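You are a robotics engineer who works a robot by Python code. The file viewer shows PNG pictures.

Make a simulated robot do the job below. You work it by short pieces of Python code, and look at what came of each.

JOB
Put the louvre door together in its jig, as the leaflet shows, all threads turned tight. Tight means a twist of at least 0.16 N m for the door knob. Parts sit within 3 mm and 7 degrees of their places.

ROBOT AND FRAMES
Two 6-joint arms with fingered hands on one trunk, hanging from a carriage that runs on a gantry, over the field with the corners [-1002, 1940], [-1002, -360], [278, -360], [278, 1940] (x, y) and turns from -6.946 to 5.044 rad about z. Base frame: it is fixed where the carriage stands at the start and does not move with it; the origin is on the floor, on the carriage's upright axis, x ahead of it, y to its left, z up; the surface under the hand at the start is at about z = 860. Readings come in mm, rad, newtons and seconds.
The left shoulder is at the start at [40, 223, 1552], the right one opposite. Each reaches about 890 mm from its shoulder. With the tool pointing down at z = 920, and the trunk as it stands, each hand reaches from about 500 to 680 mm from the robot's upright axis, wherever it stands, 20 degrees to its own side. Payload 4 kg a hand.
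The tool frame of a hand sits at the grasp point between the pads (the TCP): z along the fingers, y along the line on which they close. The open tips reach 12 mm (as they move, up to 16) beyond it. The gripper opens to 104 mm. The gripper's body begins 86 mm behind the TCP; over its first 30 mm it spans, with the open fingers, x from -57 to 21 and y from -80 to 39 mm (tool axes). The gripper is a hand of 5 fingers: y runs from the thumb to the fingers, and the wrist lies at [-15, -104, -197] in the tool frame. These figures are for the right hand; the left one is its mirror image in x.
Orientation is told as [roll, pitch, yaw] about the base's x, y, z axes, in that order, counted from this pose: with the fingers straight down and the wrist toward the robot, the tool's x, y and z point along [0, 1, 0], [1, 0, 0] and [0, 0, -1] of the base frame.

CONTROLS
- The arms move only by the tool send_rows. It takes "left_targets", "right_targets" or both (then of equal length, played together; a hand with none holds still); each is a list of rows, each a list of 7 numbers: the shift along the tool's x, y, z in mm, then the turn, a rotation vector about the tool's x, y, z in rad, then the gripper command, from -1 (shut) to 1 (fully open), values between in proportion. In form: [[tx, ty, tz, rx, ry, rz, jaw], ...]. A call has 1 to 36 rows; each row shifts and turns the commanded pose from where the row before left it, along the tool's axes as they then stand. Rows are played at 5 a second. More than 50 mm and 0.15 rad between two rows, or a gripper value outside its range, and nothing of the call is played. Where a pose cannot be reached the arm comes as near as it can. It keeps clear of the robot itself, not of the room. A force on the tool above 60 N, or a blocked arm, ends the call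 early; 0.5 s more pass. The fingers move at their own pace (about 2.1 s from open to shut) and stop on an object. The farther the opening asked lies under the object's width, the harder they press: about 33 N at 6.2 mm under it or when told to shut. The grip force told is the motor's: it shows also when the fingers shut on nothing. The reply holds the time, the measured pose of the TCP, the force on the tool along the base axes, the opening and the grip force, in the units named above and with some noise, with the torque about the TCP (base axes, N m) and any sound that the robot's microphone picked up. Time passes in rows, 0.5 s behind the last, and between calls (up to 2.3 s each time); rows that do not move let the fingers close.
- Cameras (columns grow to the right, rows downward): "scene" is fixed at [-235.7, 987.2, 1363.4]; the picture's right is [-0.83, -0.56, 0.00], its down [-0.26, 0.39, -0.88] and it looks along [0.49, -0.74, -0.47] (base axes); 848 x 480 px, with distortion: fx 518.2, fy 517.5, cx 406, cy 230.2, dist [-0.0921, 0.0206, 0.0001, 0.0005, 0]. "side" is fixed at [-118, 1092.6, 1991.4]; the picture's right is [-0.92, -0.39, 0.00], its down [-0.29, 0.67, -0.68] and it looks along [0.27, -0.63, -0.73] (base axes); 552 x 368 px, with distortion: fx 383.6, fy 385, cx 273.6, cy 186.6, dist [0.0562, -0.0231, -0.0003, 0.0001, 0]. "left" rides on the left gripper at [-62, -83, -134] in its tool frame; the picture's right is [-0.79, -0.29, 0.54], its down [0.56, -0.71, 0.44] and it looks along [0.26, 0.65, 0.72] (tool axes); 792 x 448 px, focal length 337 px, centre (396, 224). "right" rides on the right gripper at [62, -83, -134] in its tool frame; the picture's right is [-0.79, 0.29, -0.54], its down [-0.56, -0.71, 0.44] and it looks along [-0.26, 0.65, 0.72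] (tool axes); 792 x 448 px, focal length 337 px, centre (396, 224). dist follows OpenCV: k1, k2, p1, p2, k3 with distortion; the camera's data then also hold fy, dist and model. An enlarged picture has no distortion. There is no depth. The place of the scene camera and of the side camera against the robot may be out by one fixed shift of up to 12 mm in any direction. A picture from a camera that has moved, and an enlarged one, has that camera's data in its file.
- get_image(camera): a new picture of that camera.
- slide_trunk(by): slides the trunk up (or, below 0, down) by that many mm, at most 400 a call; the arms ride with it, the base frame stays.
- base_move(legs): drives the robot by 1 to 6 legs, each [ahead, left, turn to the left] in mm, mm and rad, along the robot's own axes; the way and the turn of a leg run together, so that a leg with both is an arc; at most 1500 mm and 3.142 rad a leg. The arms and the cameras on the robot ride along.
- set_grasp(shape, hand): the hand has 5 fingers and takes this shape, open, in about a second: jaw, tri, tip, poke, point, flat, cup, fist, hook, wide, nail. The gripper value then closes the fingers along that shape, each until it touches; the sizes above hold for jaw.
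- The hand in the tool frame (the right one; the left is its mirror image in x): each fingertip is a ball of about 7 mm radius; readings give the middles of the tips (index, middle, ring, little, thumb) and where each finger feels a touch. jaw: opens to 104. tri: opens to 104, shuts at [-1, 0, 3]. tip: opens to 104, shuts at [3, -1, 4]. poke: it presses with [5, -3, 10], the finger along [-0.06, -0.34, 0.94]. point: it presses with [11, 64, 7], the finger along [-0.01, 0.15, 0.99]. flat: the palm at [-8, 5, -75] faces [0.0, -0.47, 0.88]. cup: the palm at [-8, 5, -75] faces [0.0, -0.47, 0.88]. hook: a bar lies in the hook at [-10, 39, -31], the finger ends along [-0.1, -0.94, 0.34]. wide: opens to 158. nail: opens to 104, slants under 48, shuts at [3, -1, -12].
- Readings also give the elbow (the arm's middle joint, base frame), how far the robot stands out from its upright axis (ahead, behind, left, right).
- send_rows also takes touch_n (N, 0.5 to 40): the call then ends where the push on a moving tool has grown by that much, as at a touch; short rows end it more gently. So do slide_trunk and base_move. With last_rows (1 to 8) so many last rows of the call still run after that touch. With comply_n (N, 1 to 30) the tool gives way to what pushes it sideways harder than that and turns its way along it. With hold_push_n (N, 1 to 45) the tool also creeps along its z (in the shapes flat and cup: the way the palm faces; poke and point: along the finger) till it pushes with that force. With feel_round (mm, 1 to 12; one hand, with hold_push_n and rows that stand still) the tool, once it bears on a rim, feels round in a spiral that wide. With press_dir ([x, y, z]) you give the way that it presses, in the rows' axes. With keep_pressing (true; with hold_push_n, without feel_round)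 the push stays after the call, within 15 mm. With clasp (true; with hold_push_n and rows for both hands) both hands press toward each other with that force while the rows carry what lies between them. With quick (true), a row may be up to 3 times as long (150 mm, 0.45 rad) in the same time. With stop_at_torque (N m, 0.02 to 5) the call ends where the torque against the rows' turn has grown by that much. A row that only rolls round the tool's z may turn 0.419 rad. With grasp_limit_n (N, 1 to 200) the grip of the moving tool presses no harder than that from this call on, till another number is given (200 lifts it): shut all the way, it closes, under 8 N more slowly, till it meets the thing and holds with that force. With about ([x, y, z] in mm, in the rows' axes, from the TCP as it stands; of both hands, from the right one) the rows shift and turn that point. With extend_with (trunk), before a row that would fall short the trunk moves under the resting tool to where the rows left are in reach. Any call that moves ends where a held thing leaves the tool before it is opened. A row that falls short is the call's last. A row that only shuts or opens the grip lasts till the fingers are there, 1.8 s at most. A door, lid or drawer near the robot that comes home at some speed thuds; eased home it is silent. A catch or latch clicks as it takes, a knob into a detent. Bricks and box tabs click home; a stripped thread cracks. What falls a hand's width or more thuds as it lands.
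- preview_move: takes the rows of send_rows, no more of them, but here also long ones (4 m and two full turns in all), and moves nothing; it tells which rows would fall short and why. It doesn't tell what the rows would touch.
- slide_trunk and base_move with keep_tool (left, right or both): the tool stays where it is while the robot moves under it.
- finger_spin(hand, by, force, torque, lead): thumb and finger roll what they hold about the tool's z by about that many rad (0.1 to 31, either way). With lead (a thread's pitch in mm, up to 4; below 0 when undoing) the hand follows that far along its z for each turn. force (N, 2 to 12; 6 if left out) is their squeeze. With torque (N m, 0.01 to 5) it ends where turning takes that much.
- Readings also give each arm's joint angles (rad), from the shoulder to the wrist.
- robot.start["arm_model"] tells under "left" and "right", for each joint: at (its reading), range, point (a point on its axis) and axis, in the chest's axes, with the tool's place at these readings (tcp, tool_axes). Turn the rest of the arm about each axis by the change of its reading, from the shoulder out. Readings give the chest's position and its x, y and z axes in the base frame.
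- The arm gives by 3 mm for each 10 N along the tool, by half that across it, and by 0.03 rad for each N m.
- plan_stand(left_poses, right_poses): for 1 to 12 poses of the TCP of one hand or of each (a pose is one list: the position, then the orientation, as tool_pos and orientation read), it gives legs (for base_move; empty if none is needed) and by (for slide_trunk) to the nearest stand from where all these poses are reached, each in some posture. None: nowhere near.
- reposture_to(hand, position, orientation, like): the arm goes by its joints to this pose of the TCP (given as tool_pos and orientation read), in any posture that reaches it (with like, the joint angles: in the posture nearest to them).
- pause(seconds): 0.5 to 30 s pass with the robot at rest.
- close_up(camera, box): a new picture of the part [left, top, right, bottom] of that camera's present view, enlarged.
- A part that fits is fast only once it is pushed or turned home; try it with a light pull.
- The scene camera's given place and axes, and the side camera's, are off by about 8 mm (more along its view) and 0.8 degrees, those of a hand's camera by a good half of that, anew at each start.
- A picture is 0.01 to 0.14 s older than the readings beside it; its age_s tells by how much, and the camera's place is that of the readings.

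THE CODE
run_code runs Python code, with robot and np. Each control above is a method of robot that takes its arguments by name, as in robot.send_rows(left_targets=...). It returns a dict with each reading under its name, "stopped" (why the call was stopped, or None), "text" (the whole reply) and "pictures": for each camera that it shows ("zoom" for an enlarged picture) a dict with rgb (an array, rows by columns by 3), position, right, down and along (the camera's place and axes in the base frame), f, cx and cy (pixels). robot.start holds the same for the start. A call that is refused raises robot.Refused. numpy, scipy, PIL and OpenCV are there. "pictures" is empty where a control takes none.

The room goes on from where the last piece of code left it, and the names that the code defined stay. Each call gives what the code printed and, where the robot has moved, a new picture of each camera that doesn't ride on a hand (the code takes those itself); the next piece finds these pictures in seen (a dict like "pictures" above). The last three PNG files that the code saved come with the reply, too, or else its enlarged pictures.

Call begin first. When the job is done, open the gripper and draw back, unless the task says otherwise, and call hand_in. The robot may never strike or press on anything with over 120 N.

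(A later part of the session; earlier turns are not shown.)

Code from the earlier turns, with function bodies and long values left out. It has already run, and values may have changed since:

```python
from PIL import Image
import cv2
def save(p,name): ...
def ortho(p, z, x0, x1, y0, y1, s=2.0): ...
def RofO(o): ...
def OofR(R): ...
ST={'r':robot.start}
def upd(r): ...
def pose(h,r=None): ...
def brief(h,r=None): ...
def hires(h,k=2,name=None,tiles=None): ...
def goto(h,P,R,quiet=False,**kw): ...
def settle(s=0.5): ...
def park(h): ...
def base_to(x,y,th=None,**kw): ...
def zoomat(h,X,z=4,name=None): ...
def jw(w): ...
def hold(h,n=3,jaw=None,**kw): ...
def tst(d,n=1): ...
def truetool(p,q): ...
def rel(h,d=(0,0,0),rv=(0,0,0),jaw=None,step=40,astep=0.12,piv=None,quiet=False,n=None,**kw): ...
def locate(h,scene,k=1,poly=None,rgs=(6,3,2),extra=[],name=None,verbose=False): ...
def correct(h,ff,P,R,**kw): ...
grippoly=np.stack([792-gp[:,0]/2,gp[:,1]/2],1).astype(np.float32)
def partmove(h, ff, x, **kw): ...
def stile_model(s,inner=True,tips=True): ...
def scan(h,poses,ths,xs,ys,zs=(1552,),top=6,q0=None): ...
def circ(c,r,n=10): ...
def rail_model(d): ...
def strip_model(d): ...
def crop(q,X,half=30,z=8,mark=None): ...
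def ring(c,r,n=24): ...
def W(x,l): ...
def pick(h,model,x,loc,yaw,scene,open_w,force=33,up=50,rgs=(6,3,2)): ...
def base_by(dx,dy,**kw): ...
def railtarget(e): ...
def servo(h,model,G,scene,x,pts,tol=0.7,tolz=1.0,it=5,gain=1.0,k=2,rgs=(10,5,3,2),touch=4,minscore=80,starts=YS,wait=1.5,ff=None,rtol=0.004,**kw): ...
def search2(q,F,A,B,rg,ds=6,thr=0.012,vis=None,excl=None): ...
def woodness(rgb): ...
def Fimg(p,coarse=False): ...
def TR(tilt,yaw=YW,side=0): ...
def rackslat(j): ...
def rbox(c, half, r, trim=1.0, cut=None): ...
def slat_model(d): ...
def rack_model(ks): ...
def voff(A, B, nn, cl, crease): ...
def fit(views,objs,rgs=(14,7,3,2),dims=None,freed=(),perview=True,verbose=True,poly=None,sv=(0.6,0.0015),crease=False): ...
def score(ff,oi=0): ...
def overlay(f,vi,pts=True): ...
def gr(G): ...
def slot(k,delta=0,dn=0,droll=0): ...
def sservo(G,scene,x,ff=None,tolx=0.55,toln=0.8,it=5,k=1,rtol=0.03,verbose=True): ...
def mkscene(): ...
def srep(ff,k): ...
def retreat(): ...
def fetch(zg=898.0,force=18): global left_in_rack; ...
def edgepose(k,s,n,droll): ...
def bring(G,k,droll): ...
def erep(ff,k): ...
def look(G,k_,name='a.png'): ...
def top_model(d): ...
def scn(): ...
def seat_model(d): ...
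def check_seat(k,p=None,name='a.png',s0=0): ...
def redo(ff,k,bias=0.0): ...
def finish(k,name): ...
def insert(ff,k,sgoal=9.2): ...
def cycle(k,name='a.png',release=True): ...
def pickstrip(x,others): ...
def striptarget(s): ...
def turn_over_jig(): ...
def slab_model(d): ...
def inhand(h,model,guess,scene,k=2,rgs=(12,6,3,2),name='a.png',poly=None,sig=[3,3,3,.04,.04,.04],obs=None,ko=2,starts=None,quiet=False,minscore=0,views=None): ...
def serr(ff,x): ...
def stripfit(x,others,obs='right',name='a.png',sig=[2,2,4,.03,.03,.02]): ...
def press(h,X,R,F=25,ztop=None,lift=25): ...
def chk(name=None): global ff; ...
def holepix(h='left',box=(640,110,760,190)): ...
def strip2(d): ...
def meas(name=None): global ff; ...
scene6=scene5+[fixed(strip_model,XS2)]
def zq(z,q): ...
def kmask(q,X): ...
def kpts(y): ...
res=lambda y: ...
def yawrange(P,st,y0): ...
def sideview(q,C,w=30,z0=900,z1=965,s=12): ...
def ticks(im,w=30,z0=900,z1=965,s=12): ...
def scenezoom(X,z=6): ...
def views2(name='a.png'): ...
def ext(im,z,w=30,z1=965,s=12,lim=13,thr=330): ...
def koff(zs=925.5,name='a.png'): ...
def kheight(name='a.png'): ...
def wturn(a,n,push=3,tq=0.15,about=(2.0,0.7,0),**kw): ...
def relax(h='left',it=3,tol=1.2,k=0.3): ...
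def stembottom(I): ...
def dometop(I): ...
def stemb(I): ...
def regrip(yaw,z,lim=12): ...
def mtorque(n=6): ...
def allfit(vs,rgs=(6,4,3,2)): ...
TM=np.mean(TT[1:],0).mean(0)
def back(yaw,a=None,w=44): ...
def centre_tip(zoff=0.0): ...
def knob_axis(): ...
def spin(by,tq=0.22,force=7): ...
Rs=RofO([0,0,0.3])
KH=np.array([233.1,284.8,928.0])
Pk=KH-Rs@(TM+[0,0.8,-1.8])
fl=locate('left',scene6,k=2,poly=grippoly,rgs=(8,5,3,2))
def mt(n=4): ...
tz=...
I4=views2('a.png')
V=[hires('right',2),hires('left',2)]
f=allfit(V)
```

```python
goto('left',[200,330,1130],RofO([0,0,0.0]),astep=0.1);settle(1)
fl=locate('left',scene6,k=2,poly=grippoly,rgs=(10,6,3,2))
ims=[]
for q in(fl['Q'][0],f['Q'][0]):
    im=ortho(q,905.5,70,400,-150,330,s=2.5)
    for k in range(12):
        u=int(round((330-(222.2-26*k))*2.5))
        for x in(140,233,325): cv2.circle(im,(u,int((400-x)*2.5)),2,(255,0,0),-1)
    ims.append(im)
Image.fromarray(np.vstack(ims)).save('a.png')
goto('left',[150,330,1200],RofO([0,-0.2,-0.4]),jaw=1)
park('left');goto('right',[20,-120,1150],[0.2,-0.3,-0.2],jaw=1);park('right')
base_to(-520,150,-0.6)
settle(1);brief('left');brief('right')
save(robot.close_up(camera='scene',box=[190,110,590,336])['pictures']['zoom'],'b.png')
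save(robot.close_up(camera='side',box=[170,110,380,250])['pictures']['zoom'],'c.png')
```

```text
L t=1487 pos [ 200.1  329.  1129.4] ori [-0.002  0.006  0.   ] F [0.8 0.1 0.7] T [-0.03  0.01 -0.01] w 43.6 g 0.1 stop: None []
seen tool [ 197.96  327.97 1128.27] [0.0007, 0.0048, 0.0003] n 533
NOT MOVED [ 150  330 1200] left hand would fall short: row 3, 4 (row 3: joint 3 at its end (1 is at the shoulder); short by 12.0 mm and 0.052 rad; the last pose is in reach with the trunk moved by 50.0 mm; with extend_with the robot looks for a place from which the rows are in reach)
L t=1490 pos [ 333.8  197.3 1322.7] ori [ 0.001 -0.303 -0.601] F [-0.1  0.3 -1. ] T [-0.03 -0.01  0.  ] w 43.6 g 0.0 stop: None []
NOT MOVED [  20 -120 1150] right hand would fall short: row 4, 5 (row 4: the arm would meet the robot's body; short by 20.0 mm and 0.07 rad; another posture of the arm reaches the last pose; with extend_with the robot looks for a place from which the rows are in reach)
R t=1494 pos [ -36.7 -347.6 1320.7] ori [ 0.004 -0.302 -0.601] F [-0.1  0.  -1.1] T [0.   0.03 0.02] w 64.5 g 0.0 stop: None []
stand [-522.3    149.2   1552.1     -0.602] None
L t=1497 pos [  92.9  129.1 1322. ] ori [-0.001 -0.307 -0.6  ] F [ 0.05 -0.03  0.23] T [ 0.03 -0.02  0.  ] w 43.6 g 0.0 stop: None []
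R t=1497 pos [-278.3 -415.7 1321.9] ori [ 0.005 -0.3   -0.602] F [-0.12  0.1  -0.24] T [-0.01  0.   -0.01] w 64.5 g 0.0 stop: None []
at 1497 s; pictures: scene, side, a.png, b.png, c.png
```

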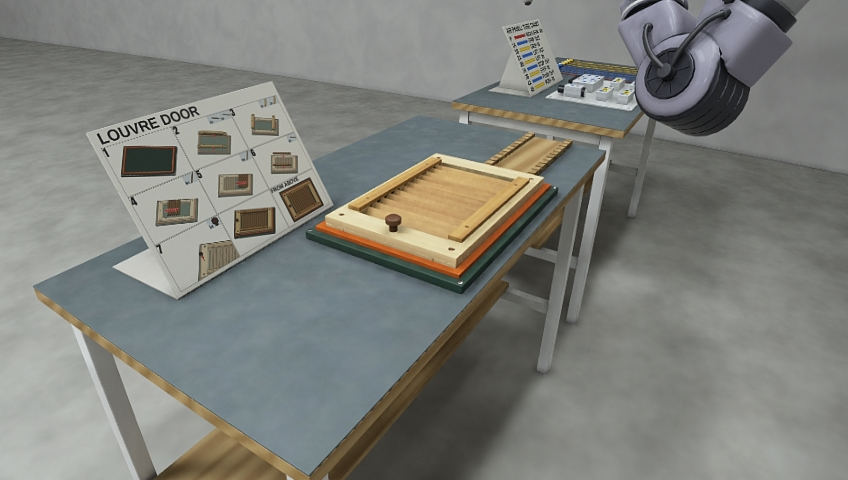

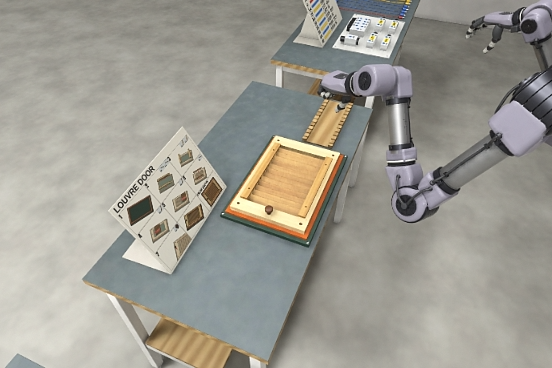

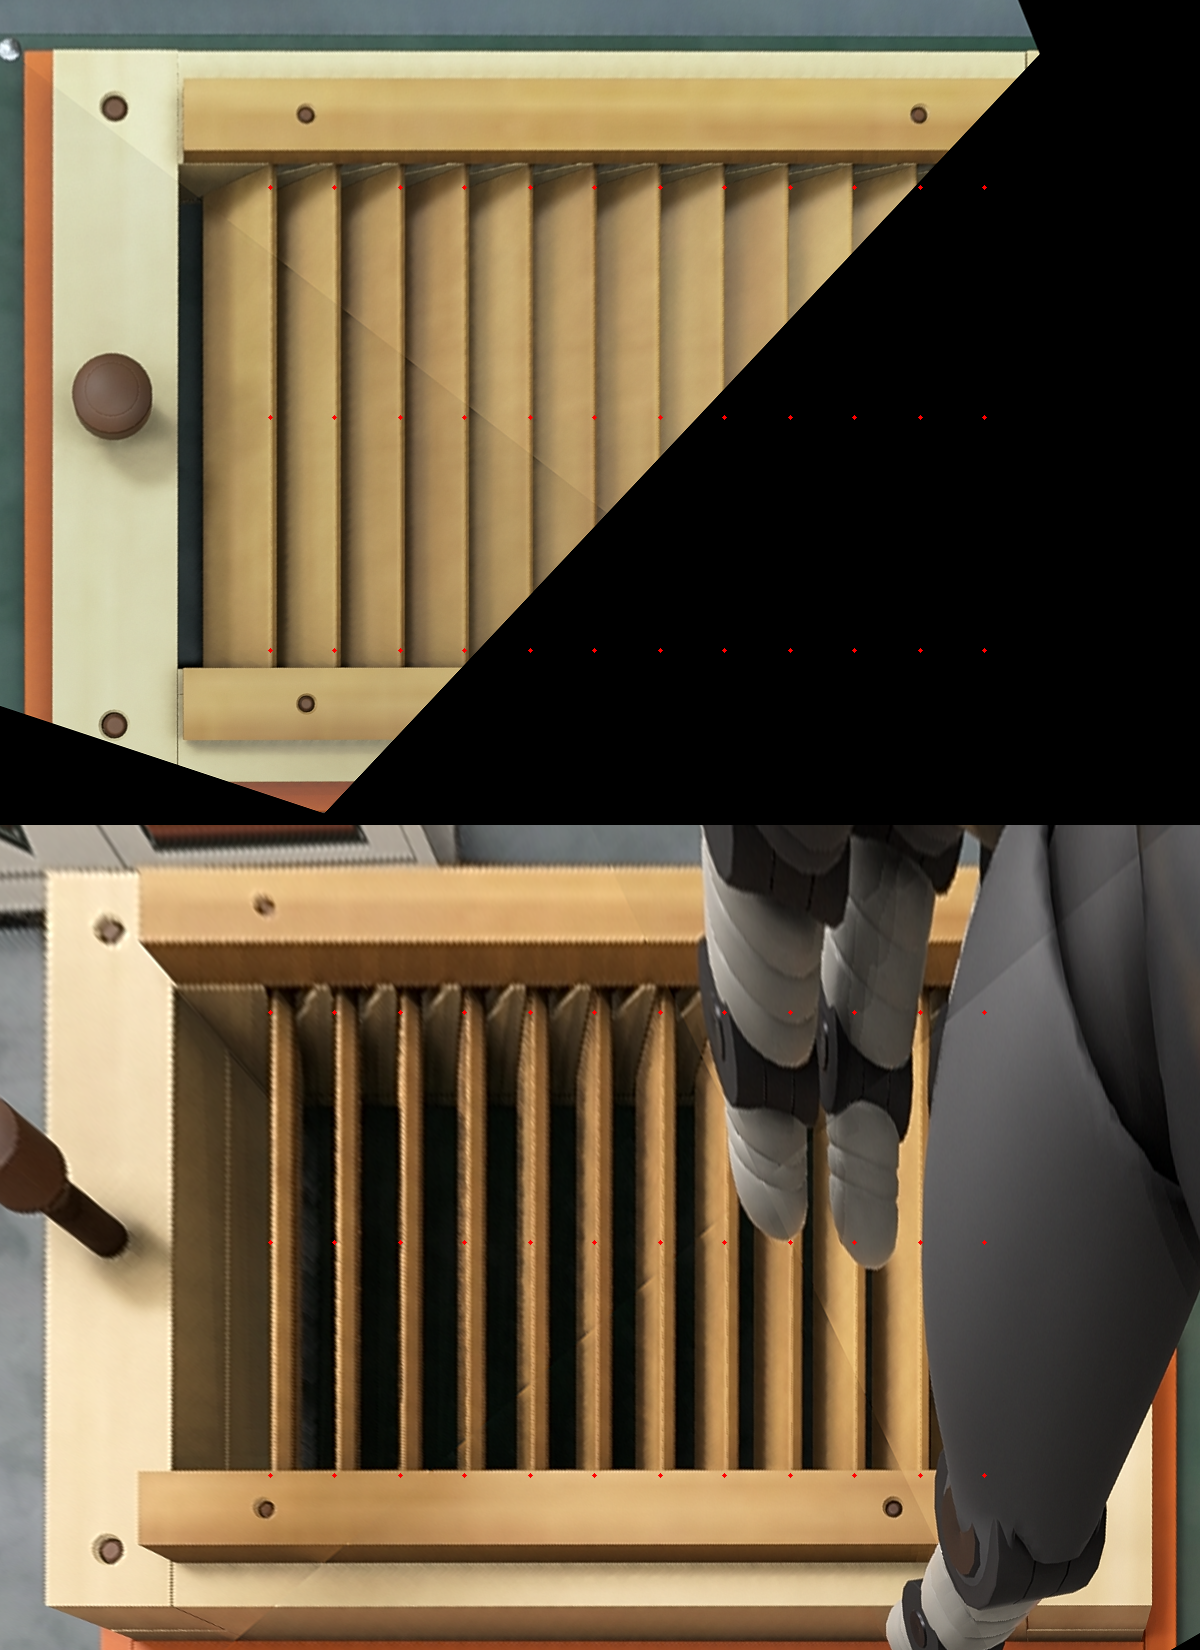

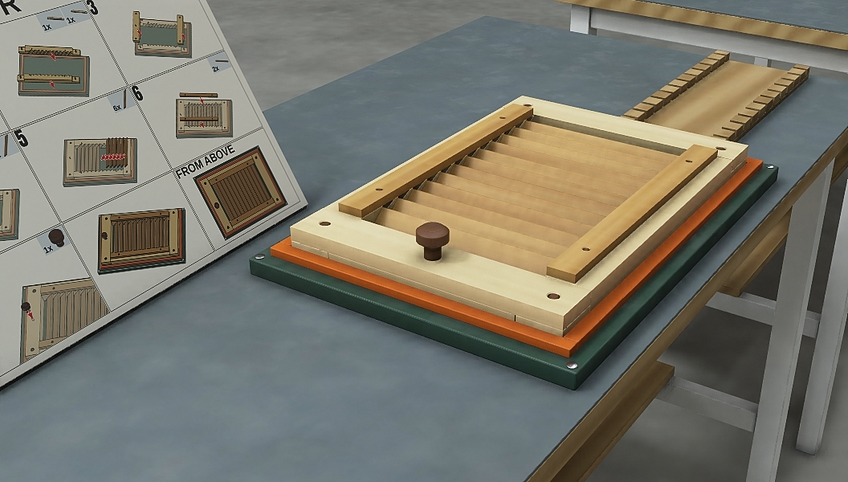

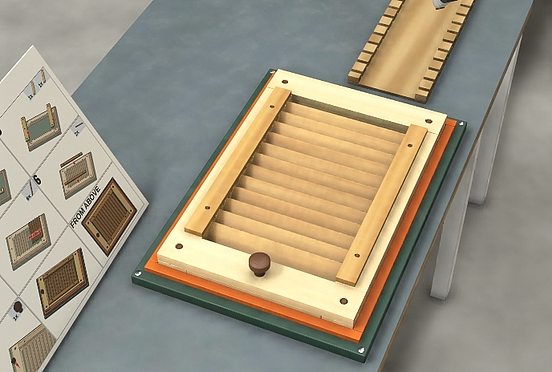

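```python
r=upd(robot.send_rows(left_targets=[[0,0,0,0,0,0,1]]*2,right_targets=[[0,0,0,0,0,0,1]]*2));settle(1);brief('left');brief('right')
```

```text
L t=1500 pos [  92.9  129.1 1322. ] ori [-0.001 -0.307 -0.6  ] F [-0.16 -0.17 -0.2 ] T [ 0.   -0.01  0.03] w 101.3 g 0.0 stop: None []
R t=1500 pos [-278.3 -415.7 1321.9] ori [ 0.005 -0.3   -0.602] F [-0.01 -0.04 -0.07] T [0.01 0.01 0.01] w 103.7 g 0.0 stop: None []
at 1500 s; pictures: scene, side
```

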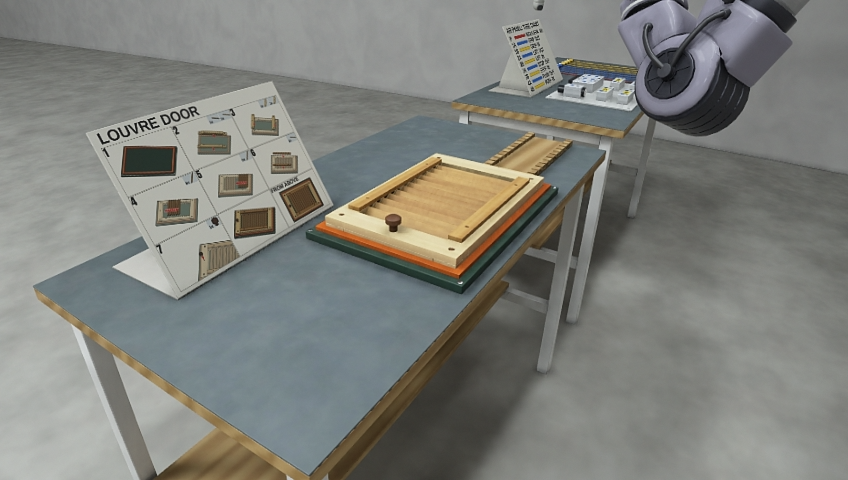

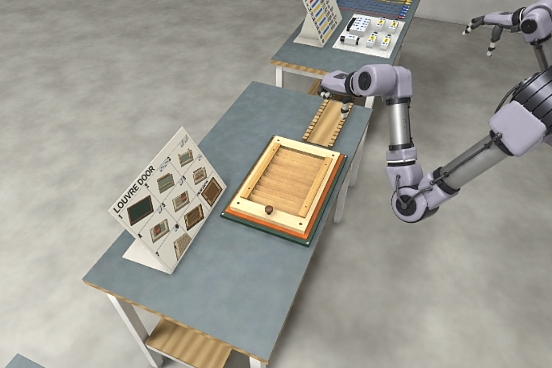

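Request:
hand_in()

```text
Handed in.
```

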